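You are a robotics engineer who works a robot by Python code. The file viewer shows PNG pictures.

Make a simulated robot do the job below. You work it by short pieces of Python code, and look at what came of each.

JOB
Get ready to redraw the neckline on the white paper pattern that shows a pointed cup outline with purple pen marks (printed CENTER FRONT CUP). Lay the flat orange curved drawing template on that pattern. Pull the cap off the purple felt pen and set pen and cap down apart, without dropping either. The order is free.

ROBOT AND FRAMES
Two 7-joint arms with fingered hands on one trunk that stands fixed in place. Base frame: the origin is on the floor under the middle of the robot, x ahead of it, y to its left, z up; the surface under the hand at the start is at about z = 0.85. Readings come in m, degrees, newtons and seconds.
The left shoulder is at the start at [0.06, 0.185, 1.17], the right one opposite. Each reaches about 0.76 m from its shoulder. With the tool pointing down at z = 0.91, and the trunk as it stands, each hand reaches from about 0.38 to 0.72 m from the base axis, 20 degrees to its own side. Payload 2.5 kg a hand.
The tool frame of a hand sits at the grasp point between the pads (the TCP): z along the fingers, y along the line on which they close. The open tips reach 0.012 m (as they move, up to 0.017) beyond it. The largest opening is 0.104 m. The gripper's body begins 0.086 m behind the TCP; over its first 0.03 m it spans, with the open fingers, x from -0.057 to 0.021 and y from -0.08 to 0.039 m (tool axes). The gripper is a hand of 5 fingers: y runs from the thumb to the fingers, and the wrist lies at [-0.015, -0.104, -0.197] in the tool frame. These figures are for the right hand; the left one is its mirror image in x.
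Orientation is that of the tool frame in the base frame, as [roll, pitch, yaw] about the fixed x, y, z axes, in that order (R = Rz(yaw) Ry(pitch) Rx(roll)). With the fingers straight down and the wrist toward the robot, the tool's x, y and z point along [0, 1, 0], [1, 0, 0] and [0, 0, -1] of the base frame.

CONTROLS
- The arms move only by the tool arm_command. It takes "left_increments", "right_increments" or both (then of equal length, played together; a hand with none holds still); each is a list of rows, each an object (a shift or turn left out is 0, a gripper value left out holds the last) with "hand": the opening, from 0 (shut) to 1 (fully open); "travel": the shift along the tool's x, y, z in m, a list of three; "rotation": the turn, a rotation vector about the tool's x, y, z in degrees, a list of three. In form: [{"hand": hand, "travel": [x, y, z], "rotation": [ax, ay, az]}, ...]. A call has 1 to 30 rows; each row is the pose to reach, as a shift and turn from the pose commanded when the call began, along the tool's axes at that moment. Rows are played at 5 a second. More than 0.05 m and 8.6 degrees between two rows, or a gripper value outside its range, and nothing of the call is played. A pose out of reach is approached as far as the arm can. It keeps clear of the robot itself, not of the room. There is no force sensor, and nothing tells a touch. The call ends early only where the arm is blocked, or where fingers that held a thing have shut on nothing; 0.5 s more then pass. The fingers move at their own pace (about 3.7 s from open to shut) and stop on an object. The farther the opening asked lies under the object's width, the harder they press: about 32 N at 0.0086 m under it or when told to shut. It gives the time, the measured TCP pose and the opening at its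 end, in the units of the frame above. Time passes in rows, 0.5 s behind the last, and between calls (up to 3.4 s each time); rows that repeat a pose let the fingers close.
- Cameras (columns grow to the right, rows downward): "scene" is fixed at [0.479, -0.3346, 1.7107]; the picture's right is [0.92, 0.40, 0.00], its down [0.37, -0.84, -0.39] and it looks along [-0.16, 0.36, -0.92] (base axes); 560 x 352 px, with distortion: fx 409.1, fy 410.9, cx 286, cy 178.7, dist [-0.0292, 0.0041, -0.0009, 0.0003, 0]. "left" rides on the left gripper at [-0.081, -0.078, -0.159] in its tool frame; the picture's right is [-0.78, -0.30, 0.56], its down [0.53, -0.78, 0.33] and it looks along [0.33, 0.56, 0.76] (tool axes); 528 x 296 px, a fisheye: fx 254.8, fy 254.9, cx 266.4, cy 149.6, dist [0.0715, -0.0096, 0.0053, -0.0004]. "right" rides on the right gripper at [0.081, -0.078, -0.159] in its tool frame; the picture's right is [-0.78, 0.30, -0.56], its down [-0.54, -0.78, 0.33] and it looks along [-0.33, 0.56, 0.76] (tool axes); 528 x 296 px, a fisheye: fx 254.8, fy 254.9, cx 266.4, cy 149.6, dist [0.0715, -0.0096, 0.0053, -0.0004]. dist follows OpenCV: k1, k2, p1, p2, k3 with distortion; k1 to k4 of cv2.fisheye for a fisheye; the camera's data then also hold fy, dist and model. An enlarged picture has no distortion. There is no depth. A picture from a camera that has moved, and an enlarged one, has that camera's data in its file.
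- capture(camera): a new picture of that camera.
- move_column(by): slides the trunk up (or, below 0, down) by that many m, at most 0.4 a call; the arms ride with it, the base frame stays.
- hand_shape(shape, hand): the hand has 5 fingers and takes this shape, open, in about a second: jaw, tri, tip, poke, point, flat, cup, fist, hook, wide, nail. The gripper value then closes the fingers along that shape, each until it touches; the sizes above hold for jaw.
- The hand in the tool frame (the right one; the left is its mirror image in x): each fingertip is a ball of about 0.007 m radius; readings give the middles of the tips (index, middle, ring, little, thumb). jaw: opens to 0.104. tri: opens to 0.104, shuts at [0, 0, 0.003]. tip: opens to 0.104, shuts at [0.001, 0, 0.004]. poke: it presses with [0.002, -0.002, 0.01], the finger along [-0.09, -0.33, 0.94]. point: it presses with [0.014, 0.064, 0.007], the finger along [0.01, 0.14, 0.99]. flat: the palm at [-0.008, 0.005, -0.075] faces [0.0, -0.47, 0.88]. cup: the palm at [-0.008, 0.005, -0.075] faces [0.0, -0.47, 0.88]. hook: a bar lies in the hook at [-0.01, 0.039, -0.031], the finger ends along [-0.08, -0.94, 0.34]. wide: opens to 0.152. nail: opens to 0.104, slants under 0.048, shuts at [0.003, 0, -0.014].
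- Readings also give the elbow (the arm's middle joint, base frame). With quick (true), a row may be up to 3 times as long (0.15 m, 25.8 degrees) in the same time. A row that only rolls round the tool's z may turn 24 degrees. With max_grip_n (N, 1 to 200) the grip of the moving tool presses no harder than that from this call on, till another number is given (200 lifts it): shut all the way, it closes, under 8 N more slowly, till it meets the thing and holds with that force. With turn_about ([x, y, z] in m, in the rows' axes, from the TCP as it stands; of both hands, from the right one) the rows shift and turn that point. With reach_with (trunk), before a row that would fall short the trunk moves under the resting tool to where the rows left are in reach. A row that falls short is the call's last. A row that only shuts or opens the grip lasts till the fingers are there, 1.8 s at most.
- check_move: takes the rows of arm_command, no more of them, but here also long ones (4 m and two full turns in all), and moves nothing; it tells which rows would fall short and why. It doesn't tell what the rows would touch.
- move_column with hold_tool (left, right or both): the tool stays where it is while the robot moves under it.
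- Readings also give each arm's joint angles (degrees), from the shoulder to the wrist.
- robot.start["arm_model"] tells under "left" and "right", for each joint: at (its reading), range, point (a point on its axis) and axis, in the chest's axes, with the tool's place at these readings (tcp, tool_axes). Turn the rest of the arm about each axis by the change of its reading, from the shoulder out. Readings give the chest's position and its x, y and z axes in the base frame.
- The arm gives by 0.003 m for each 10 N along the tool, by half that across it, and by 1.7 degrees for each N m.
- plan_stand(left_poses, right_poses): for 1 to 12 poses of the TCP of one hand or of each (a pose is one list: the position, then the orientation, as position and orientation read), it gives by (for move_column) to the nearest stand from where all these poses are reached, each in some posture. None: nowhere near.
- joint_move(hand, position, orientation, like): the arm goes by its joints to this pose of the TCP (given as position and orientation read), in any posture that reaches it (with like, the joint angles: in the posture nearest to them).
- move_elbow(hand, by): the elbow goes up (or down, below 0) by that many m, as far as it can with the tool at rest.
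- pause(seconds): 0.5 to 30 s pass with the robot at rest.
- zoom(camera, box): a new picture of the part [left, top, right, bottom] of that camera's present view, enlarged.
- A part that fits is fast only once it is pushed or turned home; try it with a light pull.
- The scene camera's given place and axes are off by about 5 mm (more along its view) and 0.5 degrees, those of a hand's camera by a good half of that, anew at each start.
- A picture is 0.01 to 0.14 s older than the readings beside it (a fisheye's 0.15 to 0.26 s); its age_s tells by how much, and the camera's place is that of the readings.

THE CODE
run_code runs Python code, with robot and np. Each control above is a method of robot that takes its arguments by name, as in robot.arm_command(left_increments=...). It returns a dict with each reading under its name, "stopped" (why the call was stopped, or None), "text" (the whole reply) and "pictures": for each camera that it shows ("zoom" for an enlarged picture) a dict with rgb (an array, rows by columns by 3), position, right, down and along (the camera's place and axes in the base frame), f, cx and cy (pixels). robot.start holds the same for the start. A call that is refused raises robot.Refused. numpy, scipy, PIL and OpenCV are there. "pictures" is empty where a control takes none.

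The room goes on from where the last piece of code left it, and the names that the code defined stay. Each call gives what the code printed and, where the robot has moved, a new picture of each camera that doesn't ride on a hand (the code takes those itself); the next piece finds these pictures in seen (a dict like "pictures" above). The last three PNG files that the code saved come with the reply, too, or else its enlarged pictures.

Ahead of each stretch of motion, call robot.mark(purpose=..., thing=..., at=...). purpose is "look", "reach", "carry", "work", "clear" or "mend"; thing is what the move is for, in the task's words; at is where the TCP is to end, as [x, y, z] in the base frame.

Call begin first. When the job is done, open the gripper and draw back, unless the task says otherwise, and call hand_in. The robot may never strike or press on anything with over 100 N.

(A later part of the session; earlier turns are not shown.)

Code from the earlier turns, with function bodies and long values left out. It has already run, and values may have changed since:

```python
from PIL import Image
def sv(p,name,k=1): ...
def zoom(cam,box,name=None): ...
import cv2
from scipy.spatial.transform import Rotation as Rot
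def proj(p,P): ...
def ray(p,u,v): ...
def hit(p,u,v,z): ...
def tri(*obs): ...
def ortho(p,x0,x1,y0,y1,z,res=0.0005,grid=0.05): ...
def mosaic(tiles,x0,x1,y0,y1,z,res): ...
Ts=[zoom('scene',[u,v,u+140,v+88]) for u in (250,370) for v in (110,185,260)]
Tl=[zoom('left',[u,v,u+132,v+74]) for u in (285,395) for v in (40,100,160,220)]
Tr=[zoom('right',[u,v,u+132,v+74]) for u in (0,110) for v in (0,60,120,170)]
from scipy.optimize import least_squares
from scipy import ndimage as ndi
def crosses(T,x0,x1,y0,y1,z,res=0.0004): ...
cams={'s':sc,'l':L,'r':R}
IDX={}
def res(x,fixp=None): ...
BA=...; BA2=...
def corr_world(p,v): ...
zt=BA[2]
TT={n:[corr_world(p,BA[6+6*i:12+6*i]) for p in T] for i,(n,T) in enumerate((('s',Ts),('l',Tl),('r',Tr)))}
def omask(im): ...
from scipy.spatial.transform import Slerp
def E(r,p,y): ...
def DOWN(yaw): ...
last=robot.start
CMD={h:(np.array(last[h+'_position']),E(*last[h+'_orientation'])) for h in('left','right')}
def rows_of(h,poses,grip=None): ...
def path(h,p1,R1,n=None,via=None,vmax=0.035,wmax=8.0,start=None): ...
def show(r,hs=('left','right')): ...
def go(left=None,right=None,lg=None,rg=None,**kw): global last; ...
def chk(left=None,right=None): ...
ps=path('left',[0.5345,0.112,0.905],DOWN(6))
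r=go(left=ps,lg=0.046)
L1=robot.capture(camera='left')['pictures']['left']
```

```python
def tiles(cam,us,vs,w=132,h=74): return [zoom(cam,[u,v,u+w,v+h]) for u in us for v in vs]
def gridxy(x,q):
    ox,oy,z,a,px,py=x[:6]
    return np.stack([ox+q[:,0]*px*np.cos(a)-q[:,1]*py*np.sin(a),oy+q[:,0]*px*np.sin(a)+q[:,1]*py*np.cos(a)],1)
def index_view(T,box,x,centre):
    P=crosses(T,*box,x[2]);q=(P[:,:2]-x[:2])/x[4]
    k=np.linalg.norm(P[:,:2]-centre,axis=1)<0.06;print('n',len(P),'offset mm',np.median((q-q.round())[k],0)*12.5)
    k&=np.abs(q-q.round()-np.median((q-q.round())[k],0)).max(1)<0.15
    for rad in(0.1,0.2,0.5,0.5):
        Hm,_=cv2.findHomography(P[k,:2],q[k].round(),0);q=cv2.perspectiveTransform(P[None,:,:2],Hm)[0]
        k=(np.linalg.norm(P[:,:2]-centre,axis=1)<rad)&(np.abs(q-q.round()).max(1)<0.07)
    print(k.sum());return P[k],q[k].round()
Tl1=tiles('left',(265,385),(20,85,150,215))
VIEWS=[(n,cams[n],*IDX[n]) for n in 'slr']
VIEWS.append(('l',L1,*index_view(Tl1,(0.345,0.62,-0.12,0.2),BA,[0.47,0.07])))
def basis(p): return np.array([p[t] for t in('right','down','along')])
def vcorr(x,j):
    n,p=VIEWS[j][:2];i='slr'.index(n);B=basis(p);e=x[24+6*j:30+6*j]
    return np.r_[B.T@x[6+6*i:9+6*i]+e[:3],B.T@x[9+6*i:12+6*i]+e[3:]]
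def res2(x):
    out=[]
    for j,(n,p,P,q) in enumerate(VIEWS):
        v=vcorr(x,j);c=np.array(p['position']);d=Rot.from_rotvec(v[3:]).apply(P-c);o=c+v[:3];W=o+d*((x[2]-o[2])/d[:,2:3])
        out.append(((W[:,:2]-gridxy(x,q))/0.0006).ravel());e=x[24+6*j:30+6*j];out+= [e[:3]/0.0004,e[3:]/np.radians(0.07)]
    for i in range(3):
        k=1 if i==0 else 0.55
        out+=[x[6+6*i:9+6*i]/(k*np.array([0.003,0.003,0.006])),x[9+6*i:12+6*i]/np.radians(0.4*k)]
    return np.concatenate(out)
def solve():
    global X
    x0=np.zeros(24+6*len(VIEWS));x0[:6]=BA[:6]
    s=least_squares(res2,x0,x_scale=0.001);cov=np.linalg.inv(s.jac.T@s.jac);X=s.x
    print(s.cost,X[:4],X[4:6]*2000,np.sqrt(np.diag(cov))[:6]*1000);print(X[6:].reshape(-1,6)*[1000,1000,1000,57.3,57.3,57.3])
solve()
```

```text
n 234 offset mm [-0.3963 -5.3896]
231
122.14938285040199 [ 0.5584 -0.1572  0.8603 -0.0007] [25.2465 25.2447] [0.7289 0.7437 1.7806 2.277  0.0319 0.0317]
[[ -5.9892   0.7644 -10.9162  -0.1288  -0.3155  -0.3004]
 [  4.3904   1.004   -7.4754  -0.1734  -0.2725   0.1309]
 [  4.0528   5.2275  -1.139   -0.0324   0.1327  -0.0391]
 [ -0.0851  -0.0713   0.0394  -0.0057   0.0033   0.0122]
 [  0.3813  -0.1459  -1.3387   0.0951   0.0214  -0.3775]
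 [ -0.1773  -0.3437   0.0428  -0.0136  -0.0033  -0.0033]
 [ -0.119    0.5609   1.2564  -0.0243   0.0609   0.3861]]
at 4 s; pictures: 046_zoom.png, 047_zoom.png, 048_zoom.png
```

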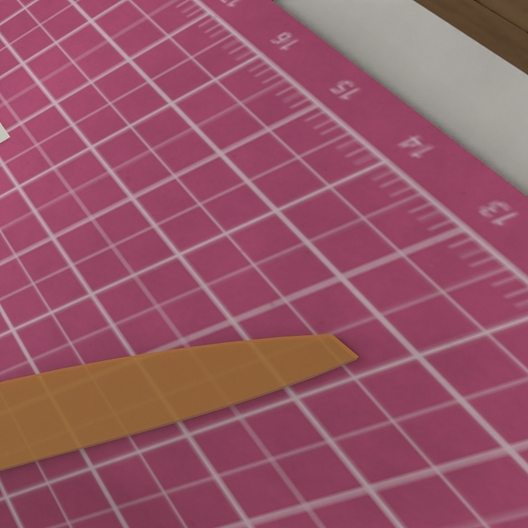

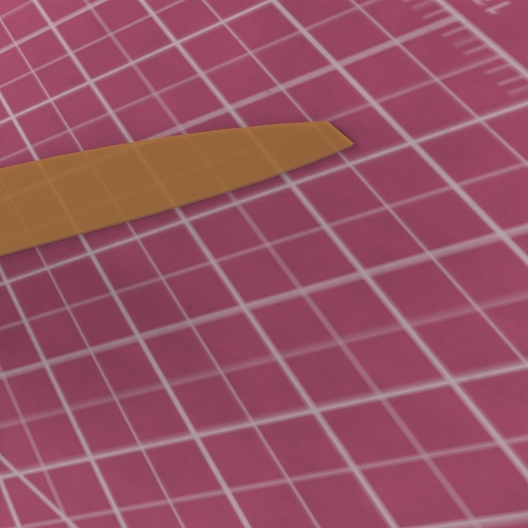

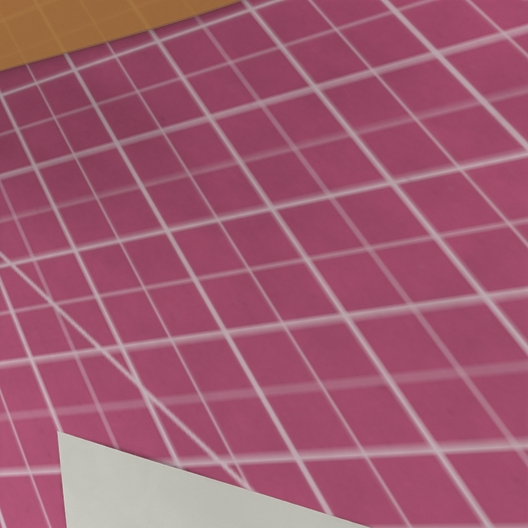

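```python
VIEWS[3]=('l',L1,*index_view(Tl1,(0.345,0.62,-0.12,0.2),BA2,[0.47,0.07]))
solve()
TT=[[corr_world(p,vcorr(X,j)) for p in T] for j,T in enumerate((Ts,Tl,Tr,Tl1))]
a=mosaic(TT[0],0.33,0.68,-0.12,0.2,X[2],0.0005);b=mosaic(TT[3],0.33,0.68,-0.12,0.2,X[2],0.0005)
Image.fromarray((a//2+b//2)).save('a.png')
for j in range(4):
    im=mosaic(TT[j],0.35,0.66,0.08,0.2,X[2]+0.001,0.00025);m=omask(im);r,c=np.nonzero(m)
    print(j,'centroid',0.35+c.mean()*0.00025,0.2-r.mean()*0.00025,'area',m.sum()*0.00025**2)
    for x in(0.45,0.48,0.53,0.54):
        rr=np.nonzero(m[:,int((x-0.35)/0.00025)])[0]
        if len(rr):print('  ',x,round(0.2-rr.min()*0.00025,4),round(0.2-rr.max()*0.00025,4),len(rr)*0.25)
```

```text
n 227 offset mm [-1.2078 -1.1541]
223
96.15538633320627 [ 0.5648 -0.1537  0.8537 -0.0027] [25.4726 25.4709] [0.7288 0.74   1.7932 2.2867 0.0323 0.0322]
[[ -0.5048   0.5966 -11.9815  -0.1289  -0.2668  -0.1976]
 [  0.6471   0.4845   0.6181  -0.1106  -0.2371   0.2186]
 [  1.2259   1.0207   2.4133  -0.0896   0.167    0.042 ]
 [  0.0039  -0.0315   0.045   -0.0057   0.0032   0.0087]
 [  0.0646   0.0423  -0.5013   0.0924   0.0189  -0.3801]
 [ -0.0055  -0.0998  -0.007   -0.0135  -0.0034  -0.0139]
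 [ -0.063    0.0891   0.4633  -0.0215   0.0581   0.3772]]
0 centroid 0.5363642056846698 0.1279660092558732 area 0.009912625
   0.45 0.133 0.105 28.25
   0.48 0.1308 0.1 31.0
   0.53 0.132 0.0962 36.0
   0.54 0.134 0.096 38.25
1 centroid 0.5368840417706134 0.1279061584468752 area 0.009770625
   0.45 0.1325 0.105 27.75
   0.48 0.1302 0.1 30.5
   0.53 0.1315 0.0965 35.25
   0.54 0.1335 0.0962 37.5
2 centroid 0.5600577597902124 0.12843446033514472 area 0.0082464375
   0.45 0.1172 0.1048 12.75
   0.48 0.131 0.0998 31.5
   0.53 0.1322 0.0962 36.25
   0.54 0.134 0.096 38.25
3 centroid 0.48358615293904206 0.1169212938815312 area 0.0055119999999999995
   0.45 0.1322 0.1042 28.25
   0.48 0.13 0.0992 31.0
   0.53 0.1315 0.0958 36.0
   0.54 0.1332 0.0958 37.75
at 4 s; pictures: a.png
```

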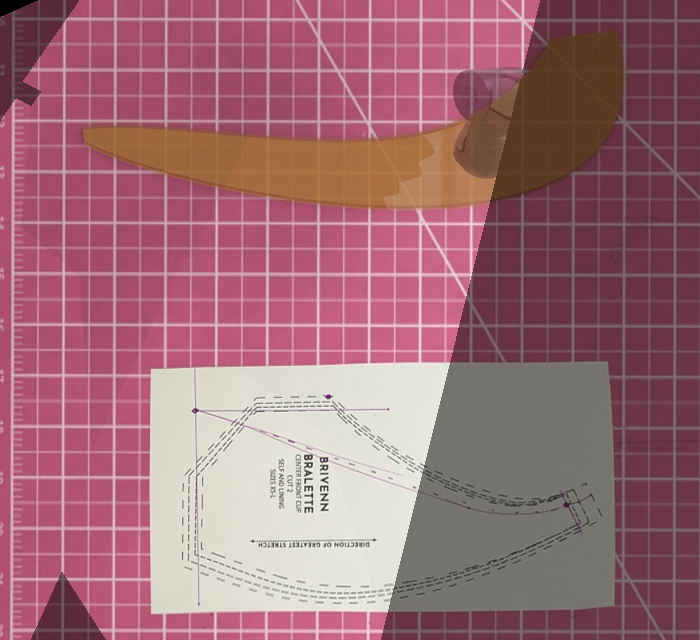

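```python
robot.mark(purpose='reach',thing='orange curved drawing template',at=[0.539,0.114,0.846])
ps=path('left',[0.539,0.114,0.852],DOWN(6),via=[[0.539,0.114,0.88]],n=5)
r=go(left=ps,lg=0.046)
zL=zoom('left',[215,120,345,270],'a.png')
zoom('scene',[370,130,450,190],'b.png')
def tipsw(r,h): return np.array(r[h+'_position'])+E(*r[h+'_orientation']).apply(np.array(r[h+'_fingertips']))
print(tipsw(r,'left')[[0,4]])
def camcorr(p,n):
    i='slr'.index(n);B=basis(p);return corr_world(p,np.r_[B.T@X[6+6*i:9+6*i],B.T@X[9+6*i:12+6*i]])
print(proj(zL,tipsw(r,'left')[[0,4]]),proj(camcorr(zL,'l'),tipsw(r,'left')[[0,4]]))
```

```text
t 5.5 stopped None
left [0.5394, 0.1137, 0.8517] [-179.8, 0.2, 5.8] w 0.0454 err mm [ 0.4 -0.3 -0.3]
  tips [[-0.001, 0.0294, -0.0139], [0.0085, -0.0041, -0.047], [0.0248, -0.0067, -0.0559], [0.0359, -0.0082, -0.0619], [-0.001, -0.0304, -0.015]]
  q [58.4, 20.3, -41.7, 48.4, 79.6, -81.4, -72.1] elbow [0.2854, 0.2654, 1.0465]
[[0.5414 0.0843 0.8655]
 [0.5354 0.1438 0.8668]]
[[157.7784 134.3449]
 [232.1749 374.6601]] [[158.4682 131.024 ]
 [233.4315 371.4234]]
at 5 s; pictures: scene, a.png, b.png
```

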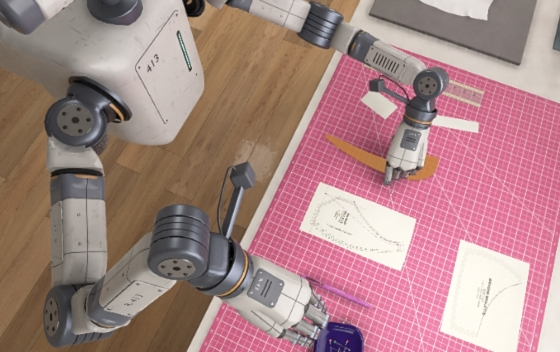

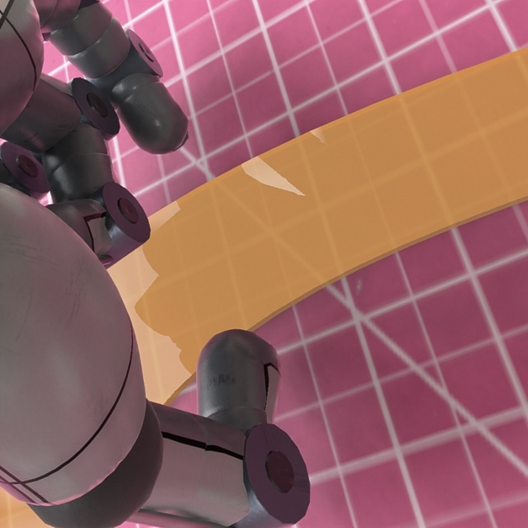

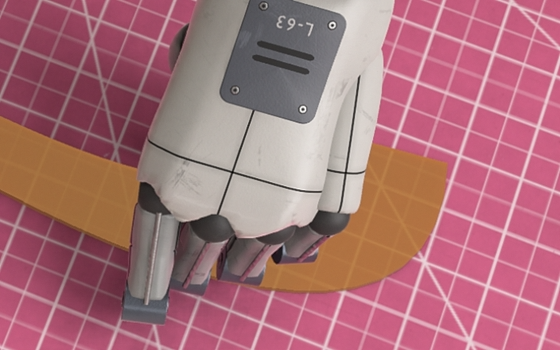

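```python
def foot(T,r,h,box,z,name,res=0.00015):
    im=mosaic(T,*box,z,res)
    for t in tipsw(r,h)[[0,4]]:
        cv2.circle(im,(int((t[0]-box[0])/res),int((box[3]-t[1])/res)),int(0.007/res),(0,255,0),1)
    Image.fromarray(im).save(name)
L2=robot.capture(camera='left')['pictures']['left']
Tl2=tiles('left',(265,385),(20,85,150,215))
VIEWS.append(('l',L2,*index_view(Tl2,(0.345,0.62,-0.02,0.2),X,[0.47,0.07])))
def res2(x):
    out=[]
    for j,(n,p,P,q) in enumerate(VIEWS):
        v=vcorr(x,j);c=np.array(p['position']);d=Rot.from_rotvec(v[3:]).apply(P-c);o=c+v[:3];W=o+d*((x[2]-o[2])/d[:,2:3])
        out.append(((W[:,:2]-gridxy(x,q))/0.0006).ravel());e=x[24+6*j:30+6*j];out+= [e[:3]/0.0007,e[3:]/np.radians(0.25)]
    for i in range(3):
        k=1 if i==0 else 0.55
        out+=[x[6+6*i:9+6*i]/(k*np.array([0.003,0.003,0.008])),x[9+6*i:12+6*i]/np.radians(0.4*k)]
    return np.concatenate(out)
solve()
foot([corr_world(zL,vcorr(X,4))],r,'left',(0.48,0.59,0.06,0.165),X[2]+0.001,'a.png')
```

```text
n 167 offset mm [-1.0887  0.6379]
163
72.24718420384545 [ 0.5647 -0.1537  0.8529 -0.002 ] [25.5271 25.5266] [0.9173 0.9016 1.9673 2.7602 0.0383 0.0381]
[[ -0.7899   0.6334 -13.0677  -0.0921  -0.2097  -0.1747]
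 [  0.2845   0.8889  -0.092   -0.0686  -0.1432   0.1614]
 [  1.2259   1.3339   2.1683  -0.0333   0.073    0.0059]
 [ -0.0112  -0.0819   0.0788  -0.0525   0.0305   0.0947]
 [  0.181    0.0956  -1.0549   0.2075   0.0233  -0.3308]
 [ -0.0906  -0.318    0.0008  -0.0818  -0.0195  -0.061 ]
 [ -0.718   -0.0727  -0.3741   0.0307  -0.012    0.4636]
 [  0.6388   0.377    1.3493  -0.0063  -0.0609  -0.1807]]
at 5 s; pictures: a.png
```

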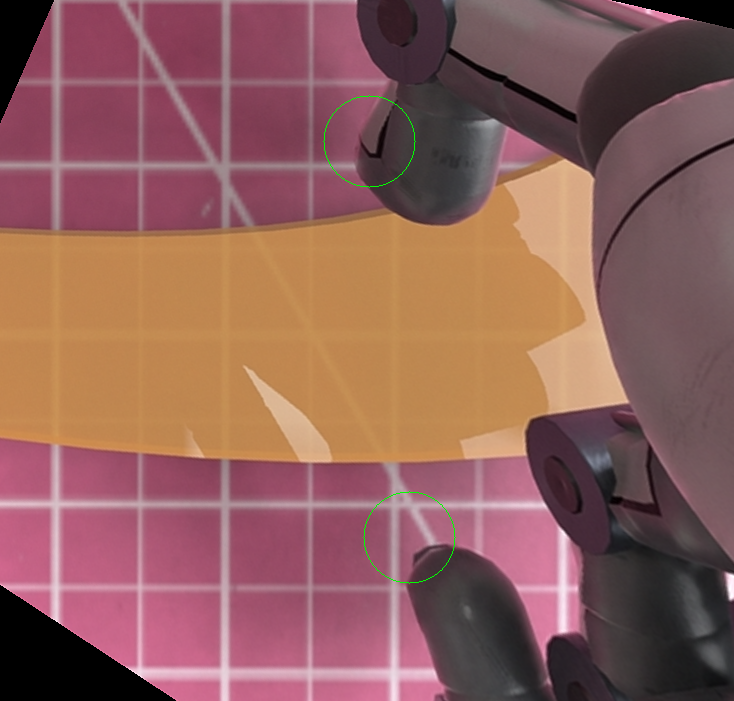

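```python
r=go(left=[([0.539,0.114,z],DOWN(6)) for z in(0.848,0.845)])
print(tipsw(r,'left')[[0,4]])
zL=zoom('left',[215,120,345,270],'a.png')
```

```text
t 6.1 stopped None
left [0.5394, 0.1128, 0.8473] [-179.9, 0.3, 5.9] w 0.0454 err mm [ 0.4 -1.2  2.3]
  tips [[-0.001, 0.0294, -0.0139], [0.0085, -0.0041, -0.047], [0.0248, -0.0067, -0.0559], [0.0359, -0.0082, -0.0619], [-0.001, -0.0304, -0.015]]
  q [58.1, 20.0, -41.7, 47.5, 79.6, -80.8, -72.9] elbow [0.2858, 0.2641, 1.0472]
[[0.5415 0.0834 0.8612]
 [0.5354 0.1429 0.8624]]
at 6 s; pictures: scene, a.png
```

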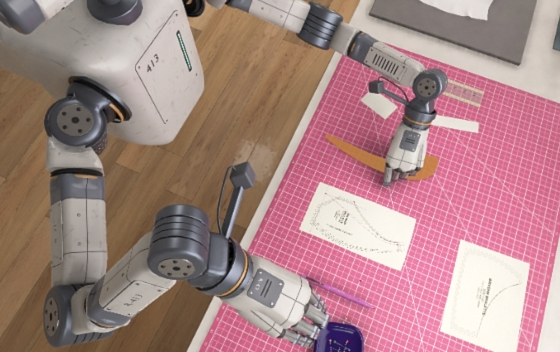

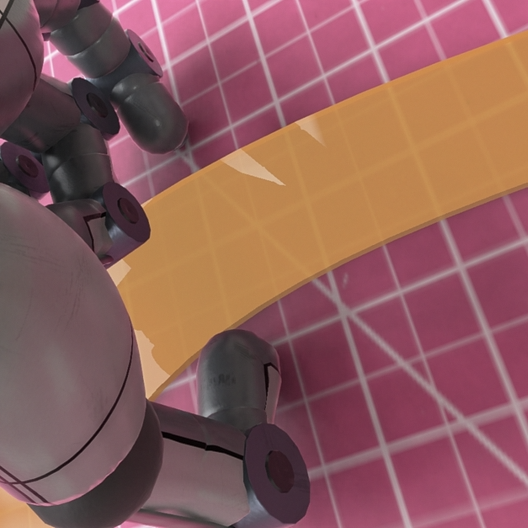

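```python
r=go(left=[([0.539,0.114,0.845],DOWN(6))],lg=0.0,max_grip_n=5)
print(tipsw(r,'left')[[0,4]])
zL=zoom('left',[215,120,345,270],'a.png')
```

```text
t 7.4 stopped None
left [0.5395, 0.1123, 0.8471] [-179.9, 0.3, 5.9] w 0.032 err mm [ 0.5 -1.7  2.1]
  tips [[-0.002, 0.0219, -0.0136], [0.0087, -0.0039, -0.051], [0.0253, -0.007, -0.059], [0.0359, -0.0083, -0.0647], [-0.0017, -0.0256, -0.014]]
  q [58.2, 19.9, -41.7, 47.3, 79.5, -80.8, -73.0] elbow [0.2858, 0.2641, 1.0472]
[[0.5398 0.0903 0.8607]
 [0.5353 0.1376 0.8612]]
at 7 s; pictures: scene, a.png
```

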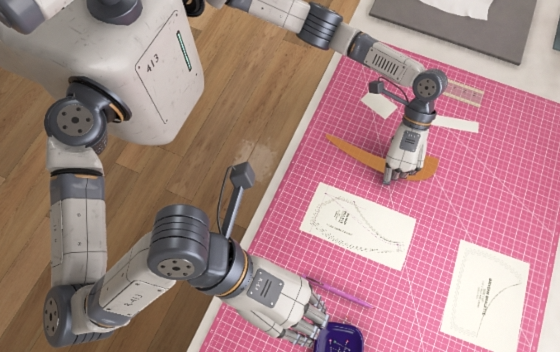

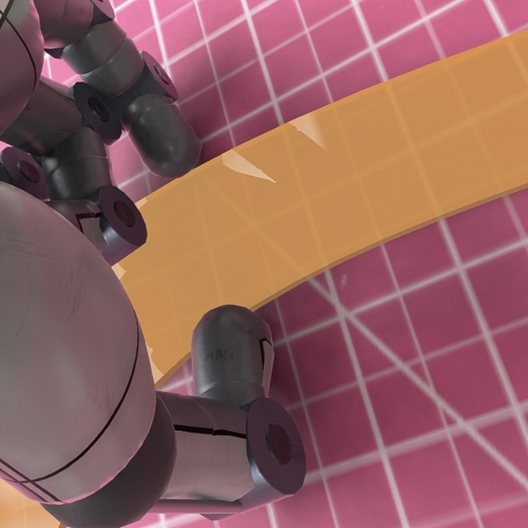

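```python
robot.mark(purpose='carry',thing='orange curved drawing template',at=[0.527,-0.058,0.848])
r=go(left=[([0.539,0.114,z],DOWN(6)) for z in(0.852,0.860,0.868,0.876)])
zL=zoom('left',[200,100,528,296],'a.png');zoom('scene',[315,115,450,200],'b.png')
chk(left=[([0.527,-0.058,0.876],DOWN(6)),([0.527,-0.058,0.847],DOWN(6))])
```

```text
t 8.6 stopped None
left [0.5392, 0.1131, 0.876] [-179.8, 0.2, 5.9] w 0.0312 err mm [ 0.2 -0.9  0. ]
  tips [[-0.002, 0.022, -0.0131], [0.009, -0.0026, -0.0572], [0.0252, -0.0063, -0.064], [0.0361, -0.0063, -0.0688], [-0.0017, -0.025, -0.014]]
  q [59.9, 21.3, -41.1, 51.5, 79.7, -83.9, -69.0] elbow [0.2856, 0.2739, 1.0531]
every row is in reach
left fingertips at the last pose, as now bent (base frame): [[0.528, -0.08, 0.86], [0.536, -0.054, 0.904], [0.552, -0.05, 0.911], [0.562, -0.049, 0.916], [0.523, -0.034, 0.861]]
at 9 s; pictures: scene, a.png, b.png
```

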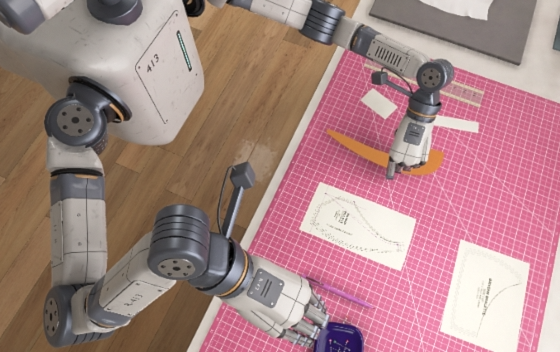

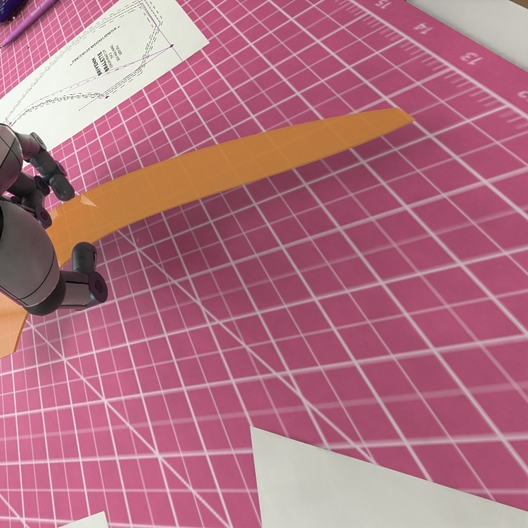

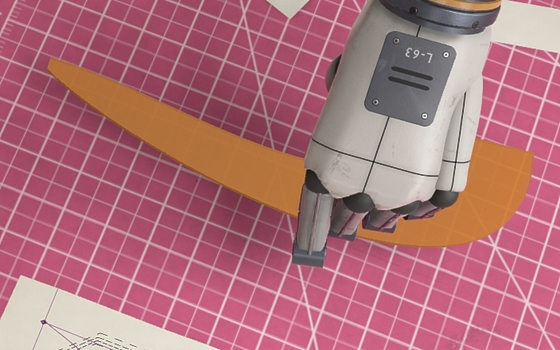

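```python
ps=path('left',[0.527,-0.058,0.857],DOWN(6),via=[[0.535,0.06,0.89],[0.527,-0.058,0.89]],vmax=0.02)
ps+=[([0.527,-0.058,z],DOWN(6)) for z in(0.8525,0.8492)]
r=go(left=ps)
print(tipsw(r,'left')[[0,4]])
zL=zoom('left',[200,100,528,296],'a.png');zoom('scene',[285,170,435,275],'b.png');zoom('right',[0,30,160,200],'c.png')
```

```text
t 12.4 stopped None
left [0.5261, -0.0581, 0.8495] [179.8, 0.1, 6.0] w 0.0312 err mm [-0.9 -0.1  0.3]
  tips [[-0.002, 0.022, -0.0131], [0.009, -0.0026, -0.0572], [0.0252, -0.0063, -0.064], [0.0361, -0.0063, -0.0688], [-0.0017, -0.025, -0.014]]
  q [60.9, 0.6, -49.3, 44.3, 72.4, -70.8, -57.2] elbow [0.3018, 0.1722, 1.0494]
[[ 0.5264 -0.0801  0.8627]
 [ 0.5218 -0.0334  0.8634]]
at 12 s; pictures: scene, a.png, b.png, c.png
```

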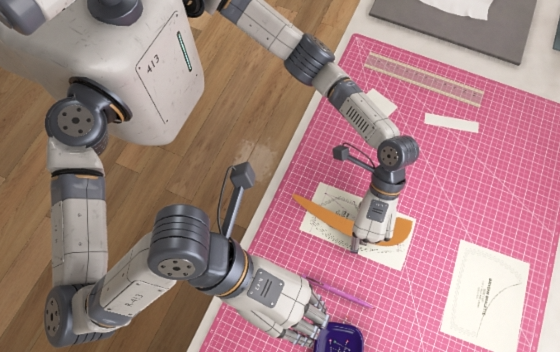

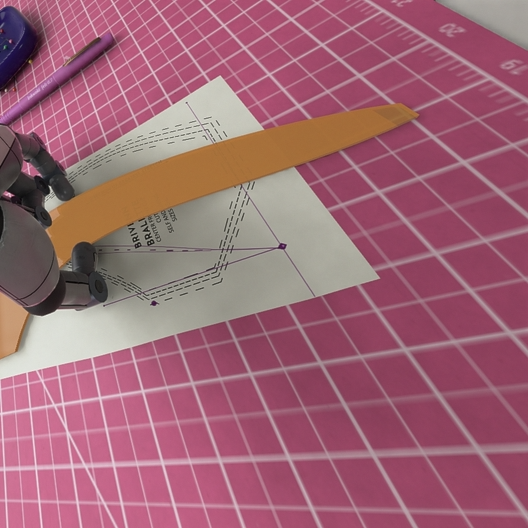

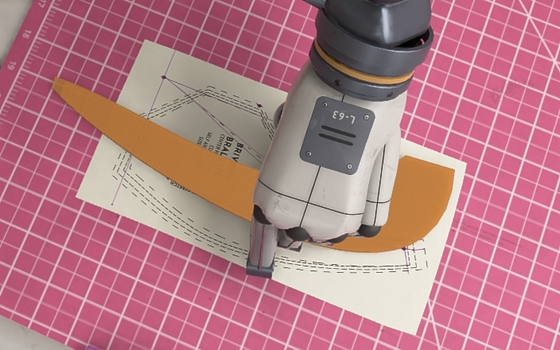

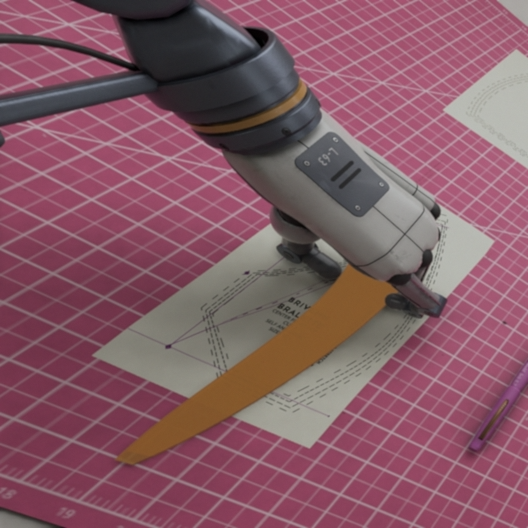

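```python
robot.mark(purpose='clear',thing='orange curved drawing template',at=[0.527,-0.058,0.8484])
r=go(left=[([0.527,-0.058,0.8484],DOWN(6))]*2,lg=[None,0.046])
zL=zoom('left',[215,120,345,270],'a.png');zoom('scene',[285,170,435,275],'b.png')
TT=[[corr_world(p,vcorr(X,j)) for p in T] for j,T in enumerate((Ts,Tl,Tr))]
ims=[mosaic(TT[j],0.44,0.63,-0.215,-0.175,X[2]+0.006,0.0002) for j in range(3)]
Image.fromarray(np.vstack(ims)).save('c.png')
```

```text
t 13.9 stopped None
left [0.5275, -0.0585, 0.8488] [179.8, 0.1, 6.0] w 0.0469 err mm [ 0.5 -0.5  0.4]
  tips [[-0.0011, 0.03, -0.0146], [0.0089, -0.0038, -0.0484], [0.025, -0.0059, -0.0587], [0.0362, -0.0068, -0.0652], [-0.001, -0.0311, -0.014]]
  q [60.8, 0.6, -49.3, 44.2, 72.3, -70.7, -57.4] elbow [0.3018, 0.1722, 1.0494]
at 14 s; pictures: scene, a.png, b.png, c.png
```

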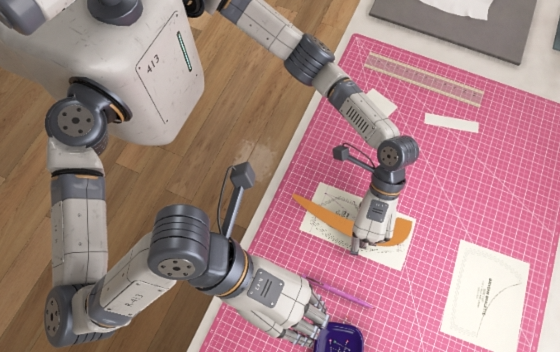

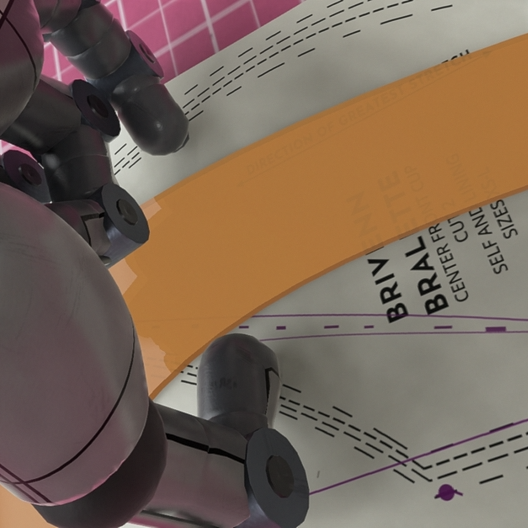

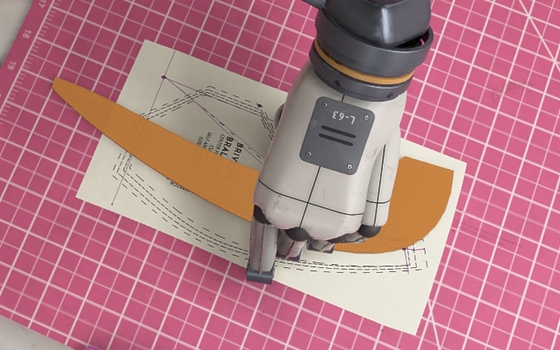

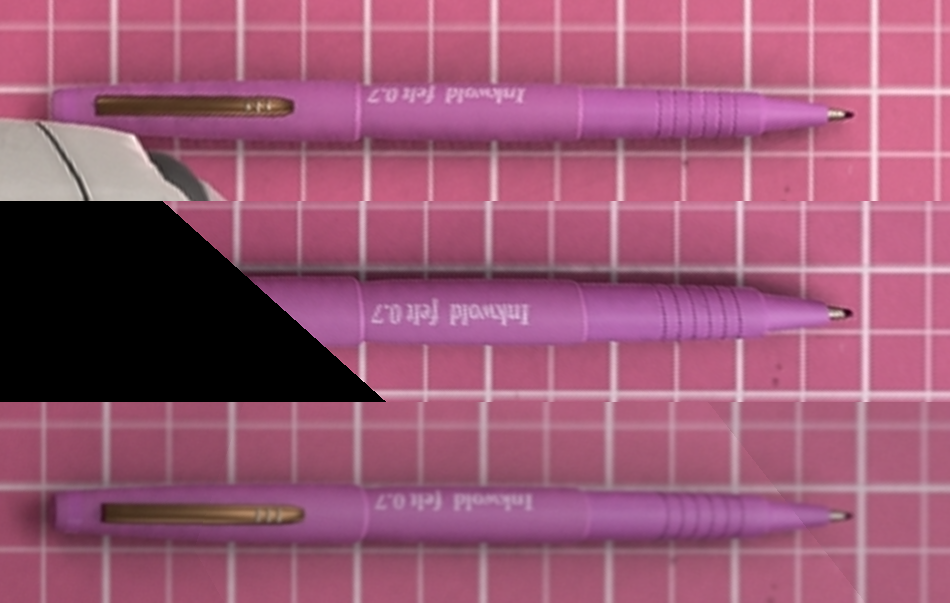

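```python
def toolpose(r,h): return np.array(r[h+'_position']),E(*r[h+'_orientation'])
pL,RL=toolpose(r,'left')
def tool_hit(p,u,v,pose,ax,val):
    o,d=ray(p,u,v);o=pose[1].inv().apply(o-pose[0]);d=pose[1].inv().apply(d);return o+d*(val-o[ax])/d[ax]
for nm,uv,x in(('thumb IP',(279,476),-0.011),('index DIP',(142,50),-0.009),('mid PIP',(95,103),0.001),('mid DIP',(124,210),0.001),('ring DIP',(19,160),0.017)):
    print(nm,tool_hit(camcorr(zL,'l'),*uv,(pL,RL),0,x))
zd1=zoom('right',[175,125,265,205],'a.png');zd2=zoom('scene',[305,300,385,352],'b.png');zd3=zoom('left',[140,90,260,170],'c.png')
def capsules(h):
    s=1 if h=='right' else -1
    c=[([-0.015,-0.104,-0.197],[-0.015,-0.104,-0.197],0.052),([-0.015,-0.09,-0.178],[-0.015,-0.045,-0.118],0.042),
       ([0.086,-0.086,-0.17],[0.086,-0.086,-0.17],0.026),([0.0,-0.075,-0.16],[0.08,-0.085,-0.17],0.012),
       ([0.002,-0.03,-0.1],[0.002,0.02,-0.075],0.023),([-0.035,-0.03,-0.1],[-0.035,0.02,-0.075],0.023),
       ([0.008,0.03,-0.07],[0.004,0.045,-0.035],0.012),([0.004,0.045,-0.035],[0.002,0.012,-0.014],0.01),
       ([0.003,-0.035,-0.09],[0.002,-0.04,-0.035],0.017),([0.002,-0.04,-0.035],[0.002,-0.012,-0.014],0.01)]
    P=[];Rr=[]
    for a,b,rad in c:
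        for t in np.linspace(0,1,7): P.append((np.array(a)*(1-t)+np.array(b)*t)*[s,1,1]);Rr.append(rad)
    return np.array(P),np.array(Rr)
def clearance(pl,pr):
    A,ra=capsules('left');B,rb=capsules('right');A=pl[0]+pl[1].apply(A);B=pr[0]+pr[1].apply(B)
    D=np.linalg.norm(A[:,None]-B[None],axis=2)-ra[:,None]-rb[None];i,j=np.unravel_index(D.argmin(),D.shape);return round(D.min(),4),int(i//7),int(j//7)
def RV(ax,d): return Rot.from_rotvec(np.radians(d)*np.array(ax,float))
def pinchpose(h,P,Rr): return (np.array(P)-Rr.apply([0.003 if h=='right' else -0.003,0,-0.0128]),Rr)
for rho,lam,phi in((0,25,30),(0,25,40),(0,20,35),(10,20,30),(15,20,25),(15,20,30),(20,20,25),(25,25,0),(0,25,-35),(15,20,-30)):
    pr=pinchpose('right',[0.5,-0.1,0.94],RV([1,0,0],rho)*DOWN(90));pl=pinchpose('left',[0.5,-0.035,0.94],RV([0,1,0],-phi)*RV([1,0,0],-lam)*DOWN(90))
    print(rho,lam,phi,clearance(pl,pr),pl[1].apply([0,0,1]),pr[1].apply([0,0,1]))
```

```text
thumb IP [-0.011  -0.0543 -0.0291]
index DIP [-0.009   0.0445 -0.0232]
mid PIP [ 0.001   0.031  -0.0335]
mid DIP [ 0.001   0.0029 -0.0339]
ring DIP [ 0.017   0.0222 -0.0433]
0 25 30 (np.float64(0.042), 1, 2) [ 0.4532 -0.4226 -0.7849] [ 0. -0. -1.]
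0 25 40 (np.float64(0.0415), 6, 4) [ 0.5826 -0.4226 -0.6943] [ 0. -0. -1.]
0 20 35 (np.float64(0.0402), 6, 4) [ 0.539  -0.342  -0.7698] [ 0. -0. -1.]
10 20 30 (np.float64(0.046), 2, 2) [ 0.4698 -0.342  -0.8138] [ 0.      0.1736 -0.9848]
15 20 25 (np.float64(0.0311), 2, 2) [ 0.3971 -0.342  -0.8517] [ 0.      0.2588 -0.9659]
15 20 30 (np.float64(0.0477), 2, 2) [ 0.4698 -0.342  -0.8138] [ 0.      0.2588 -0.9659]
20 20 25 (np.float64(0.0344), 2, 2) [ 0.3971 -0.342  -0.8517] [ 0.      0.342  -0.9397]
25 25 0 (np.float64(-0.0046), 2, 2) [ 0.     -0.4226 -0.9063] [ 0.      0.4226 -0.9063]
0 25 -35 (np.float64(0.0438), 8, 8) [-0.5198 -0.4226 -0.7424] [ 0. -0. -1.]
15 20 -30 (np.float64(0.0479), 9, 9) [-0.4698 -0.342  -0.8138] [ 0.      0.2588 -0.9659]
at 14 s; pictures: a.png, b.png, c.png
```

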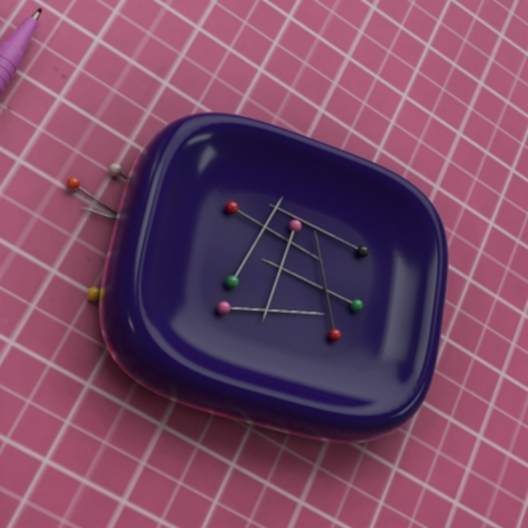

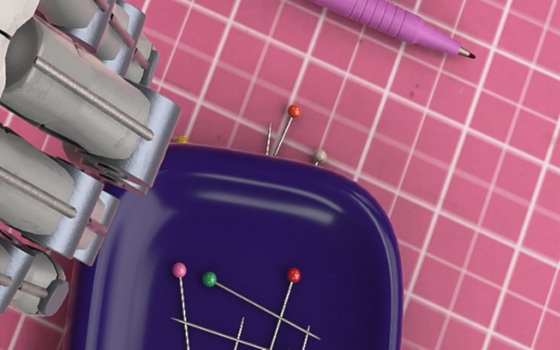

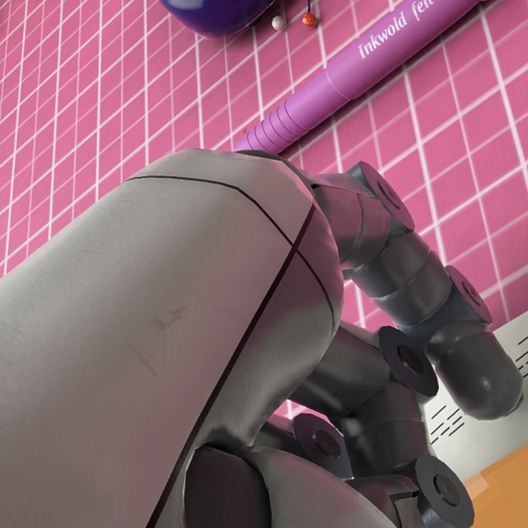

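```python
a=corr_world(zd1,vcorr(X,2));b=corr_world(zd2,vcorr(X,0));c=camcorr(zd3,'l')
print('orange',tri((a,73,183),(b,294,111),(c,309,19)));print('yellow',tri((a,94,294),(b,181,143)));print('red in dish',tri((a,232,207),(b,294,274)));print('pen tip',tri((a,41,9),(b,476,57)))
for uv in((103,320),(106,260),(125,185),(135,375)): print('dish edge',hit(a,*uv,0.868))
RLm=RV([0,1,0],-33)*RV([1,0,0],-22)*DOWN(90);RRm=DOWN(90)
MR=np.array([0.50,-0.10,0.935]);ML=MR+[0,0.063,0]
waitL=pinchpose('left',ML-RLm.apply([0,0,0.04])+[0,0.035,0],RLm)
penP=np.array([0.541,-0.1975,0.86]);RRp=DOWN(179.6)
hov=pinchpose('right',penP+[0,0,0.035],RRp)
psL=path('left',*waitL,via=[[0.527,-0.058,0.97]],n=15,start=(np.array([0.527,-0.058,0.872]),DOWN(6)))
psL=[([0.527,-0.058,0.858],DOWN(6)),([0.527,-0.058,0.872],DOWN(6))]+psL
psR=path('right',*hov,via=[[0.54,-0.2,1.03]],n=17)
print([clearance((np.array(x[0]),x[1]),y)[0] for x,y in zip(psL,psR)])
print(max(np.degrees((x[1].inv()*y[1]).magnitude()) for x,y in zip(psL,psL[1:])))
chk(left=psL+[waitL,waitL,waitL,pinchpose('left',ML,RLm)],right=psR+[pinchpose('right',penP,RRp),hov,pinchpose('right',MR,RRm),pinchpose('right',MR,RRm)])
```

```text
orange (array([ 0.566 , -0.2345,  0.8557]), [0.0002666481646541523, 0.00016883182857433144, 0.00012196300010556059])
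yellow (array([ 0.5383, -0.2569,  0.8546]), [8.653815402226549e-05, 8.653815402232734e-05])
red in dish (array([ 0.5806, -0.2788,  0.8695]), [0.00025247503033589216, 0.00025247503033602265])
pen tip (array([ 0.6111, -0.1979,  0.8574]), [0.0003172985159467715, 0.0003172985159467645])
dish edge [ 0.5271 -0.2609  0.868 ]
dish edge [ 0.5439 -0.2531  0.868 ]
dish edge [ 0.5682 -0.2469  0.868 ]
dish edge [ 0.5173 -0.2768  0.868 ]
[np.float64(0.243), np.float64(0.2226), np.float64(0.2063), np.float64(0.1877), np.float64(0.1662), np.float64(0.1457), np.float64(0.1283), np.float64(0.1134), np.float64(0.0993), np.float64(0.0935), np.float64(0.0966), np.float64(0.1068), np.float64(0.1211), np.float64(0.1346), np.float64(0.1446), np.float64(0.154), np.float64(0.1612)]
7.382061809554679
every row is in reach
left fingertips at the last pose, as now bent (base frame): [[0.525, -0.035, 0.952], [0.482, -0.013, 0.957], [0.478, 0.006, 0.959], [0.476, 0.019, 0.96], [0.474, -0.035, 0.919]]
right fingertips at the last pose, as now bent (base frame): [[0.557, -0.097, 0.92], [0.558, -0.114, 0.919], [0.558, -0.131, 0.923], [0.556, -0.146, 0.942], [0.44, -0.103, 0.921]]
at 14 s; pictures: scene
```

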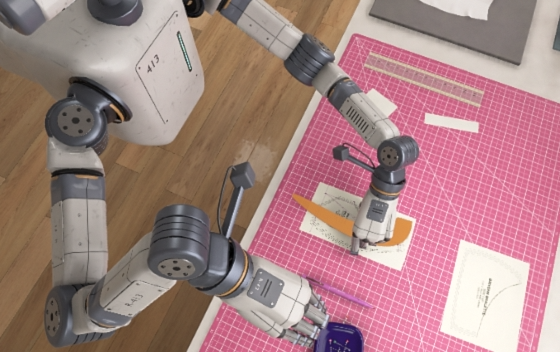

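```python
penP=np.array([0.535,-0.1973,0.86]);ML=MR+[0,0.061,0]
hov=pinchpose('right',penP+[0,0,0.032],RRp)
psR=path('right',*hov,via=[[0.535,-0.2,1.03]],n=17)
robot.mark(purpose='reach',thing='purple felt pen',at=[float(v) for v in pinchpose('right',penP,RRp)[0]])
r=robot.hand_shape(shape='nail',hand='right')
r=go(left=psL,right=psR,lg=[None]*3+[0.03]*14,rg=0.022)
R1=robot.capture(camera='right')['pictures']['right']
Tr1=tiles('right',(10,130),(20,85,150,215))
sv(R1,'a.png',2);zR=zoom('right',[183,120,313,270],'b.png');zoom('scene',[285,170,435,275],'c.png')
```

```text
t 18.8 stopped None
left [0.4859, 0.0109, 0.9554] [145.1, 18.3, 77.6] w 0.0304 err mm [-0.9766 -0.0709  0.1917]
  tips [[-0.0025, 0.022, -0.0145], [0.0092, -0.0045, -0.0464], [0.0252, -0.0069, -0.0551], [0.0377, -0.0081, -0.0614], [-0.0022, -0.023, -0.0154]]
  q [10.5, 12.4, -28.8, 123.6, -4.3, -56.1, 39.3] elbow [0.1235, 0.2309, 0.9138]
right [0.537, -0.1969, 0.8808] [179.9, -0.1, 179.7] w 0.0228 err mm [-0.9999  0.4209  1.6   ]
  tips [[0.0033, 0.0188, -0.0141], [-0.0086, -0.0037, -0.0465], [-0.0246, -0.0078, -0.0544], [-0.0372, -0.0089, -0.0625], [0.0025, -0.0188, -0.0145]]
  q [65.4, 26.3, -42.3, 37.8, 85.6, -91.1, -87.4] elbow [0.2898, -0.2933, 1.0802]
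at 19 s; pictures: scene, a.png, b.png, c.png
```

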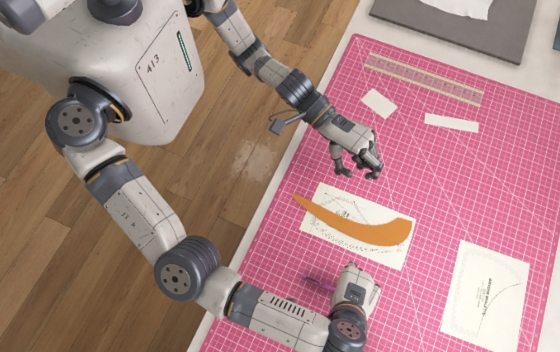

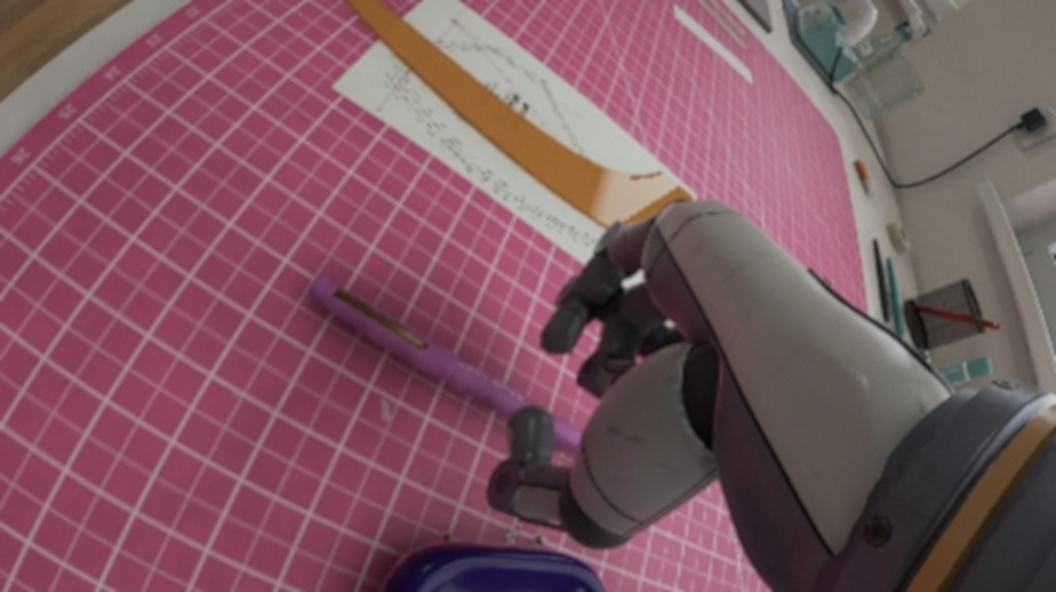

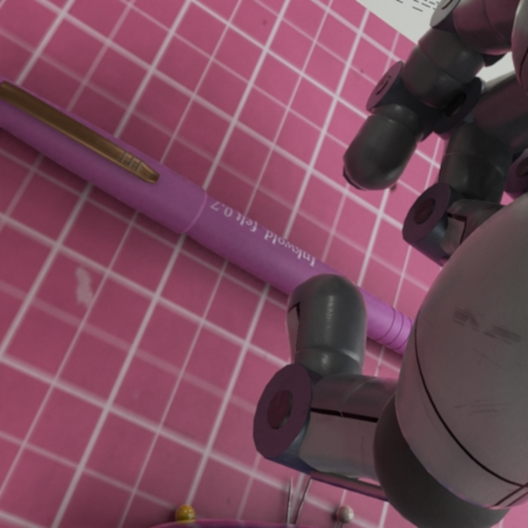

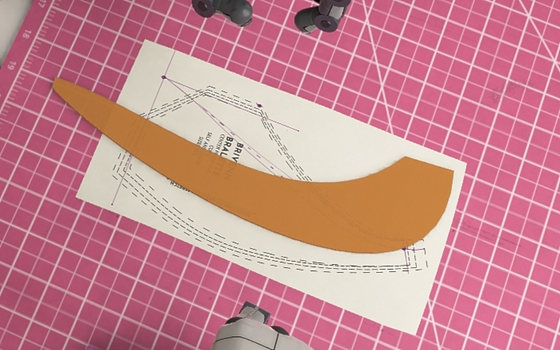

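```python
VIEWS.append(('r',R1,*index_view(Tr1,(0.345,0.6,-0.33,-0.1),X,[0.46,-0.2])))
solve()
foot([corr_world(p,vcorr(X,5)) for p in Tr1],r,'right',(0.44,0.6,-0.28,-0.16),X[2]+0.0055,'a.png',0.0002)
print(tipsw(r,'right')[[0,4]]);print(proj(zR,tipsw(r,'right')[[0,4]]),proj(camcorr(zR,'r'),tipsw(r,'right')[[0,4]]))
print('thumb IP',tool_hit(camcorr(zR,'r'),280,410,toolpose(r,'right'),0,0.012))
for q in(zR,camcorr(zR,'r'),corr_world(zR,vcorr(X,5))): print('cap mouth',hit(q,196,211,X[2]+0.0055),'yellow',hit(q,185,514,0.8546))
```

```text
n 195 offset mm [-0.7333  1.4144]
195
78.03033254249618 [ 0.565  -0.1526  0.8539 -0.0003] [25.4494 25.4487] [0.5737 0.5723 1.721  2.1161 0.0271 0.0268]
[[  0.5503   0.3019 -11.1614  -0.0927  -0.2355  -0.2383]
 [ -0.0135   0.7562  -0.0891  -0.1043  -0.1649   0.1098]
 [  0.3717   0.3145   2.5334  -0.0755   0.072    0.0544]
 [  0.0468  -0.0323   0.0724  -0.0526   0.0301   0.1215]
 [  0.363    0.2107  -1.4732   0.21     0.0244  -0.3011]
 [  0.1505  -0.4839   0.1472  -0.0979  -0.039    0.0942]
 [ -0.7579  -0.0126  -0.2196   0.032   -0.0109   0.4921]
 [  0.5789   0.4548   1.651   -0.0104  -0.0581  -0.1533]
 [ -0.3812  -0.1367  -0.1778  -0.0416   0.0364  -0.2327]]
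[[ 0.5338 -0.1781  0.8949]
 [ 0.5344 -0.2157  0.8953]]
[[370.0506 158.1102]
 [324.2073 310.289 ]] [[367.9418 156.3826]
 [321.4133 310.7933]]
thumb IP [ 0.012  -0.0436 -0.0291]
cap mouth [ 0.5121 -0.195   0.8594] yellow [ 0.5393 -0.2551  0.8546]
cap mouth [ 0.5132 -0.1946  0.8594] yellow [ 0.54   -0.2542  0.8546]
cap mouth [ 0.5129 -0.1952  0.8594] yellow [ 0.5395 -0.2548  0.8546]
at 19 s; pictures: a.png
```

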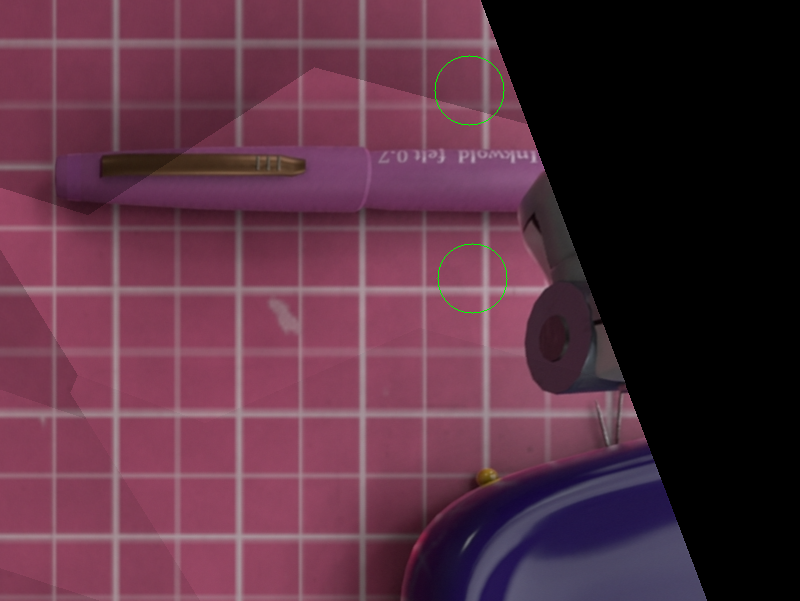

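```python
r=go(right=[([0.5378,-0.1958,z],RRp) for z in(0.872,0.862,0.854,0.849,0.846)])
print(tipsw(r,'right')[[0,4]])
zR=zoom('right',[150,120,320,290],'a.png');zoom('left',[250,60,450,260],'b.png')
```

```text
t 20.1 stopped None
right [0.538, -0.1962, 0.8466] [-180.0, -0.1, 179.7] w 0.0229 err mm [ 0.2 -0.4  0.6]
  tips [[0.0033, 0.0188, -0.0141], [-0.0086, -0.0037, -0.0465], [-0.0246, -0.0078, -0.0544], [-0.0372, -0.0089, -0.0625], [0.0025, -0.0188, -0.0145]]
  q [63.8, 23.8, -42.4, 32.0, 84.6, -87.9, -92.4] elbow [0.2943, -0.2826, 1.0741]
[[ 0.5348 -0.1774  0.8607]
 [ 0.5354 -0.215   0.8611]]
at 20 s; pictures: scene, a.png, b.png
```

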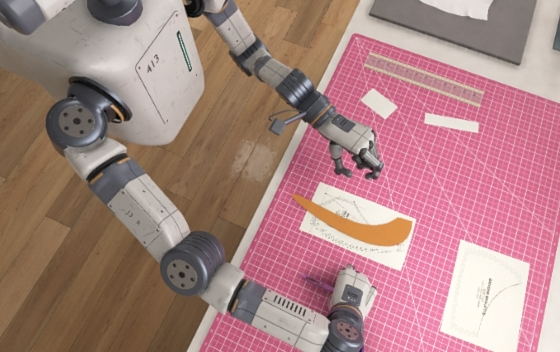

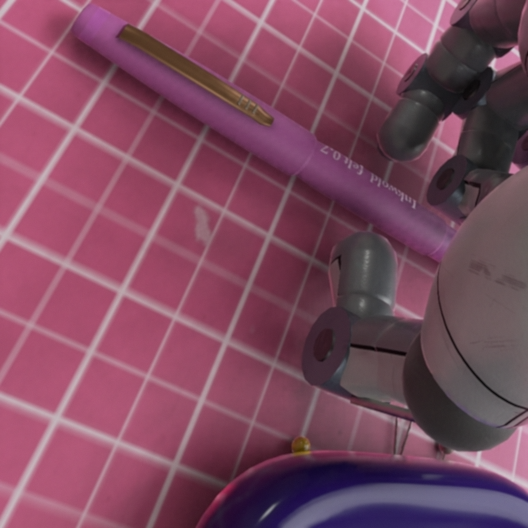

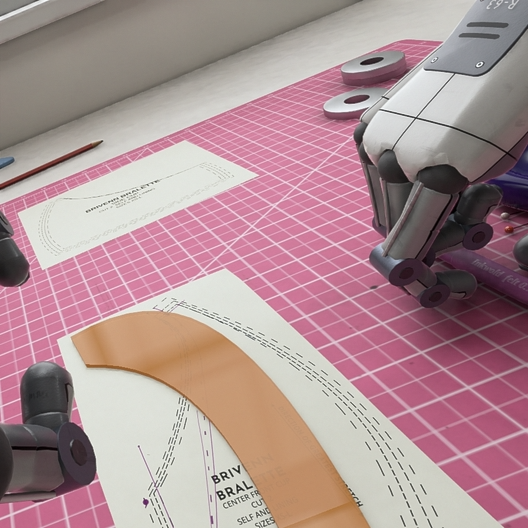

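```python
r=go(right=[([0.5378,-0.1958,0.8456],RRp)],rg=0.0,max_grip_n=5)
print(tipsw(r,'right')[[0,4]])
zR=zoom('right',[150,120,320,290],'a.png');zoom('left',[400,130,528,220],'b.png')
```

```text
t 21.6 stopped None
right [0.5381, -0.1964, 0.8464] [180.0, -0.1, 179.6] w 0.0068 err mm [ 0.3 -0.6  0.8]
  tips [[0.0029, 0.0093, -0.0143], [-0.009, -0.004, -0.052], [-0.0248, -0.0065, -0.0602], [-0.0352, -0.0085, -0.0664], [0.0024, -0.0134, -0.0158]]
  q [63.9, 23.8, -42.4, 31.8, 84.6, -87.9, -92.4] elbow [0.2943, -0.2826, 1.0741]
[[ 0.5353 -0.1871  0.8607]
 [ 0.5356 -0.2098  0.8622]]
at 22 s; pictures: scene, a.png, b.png
```

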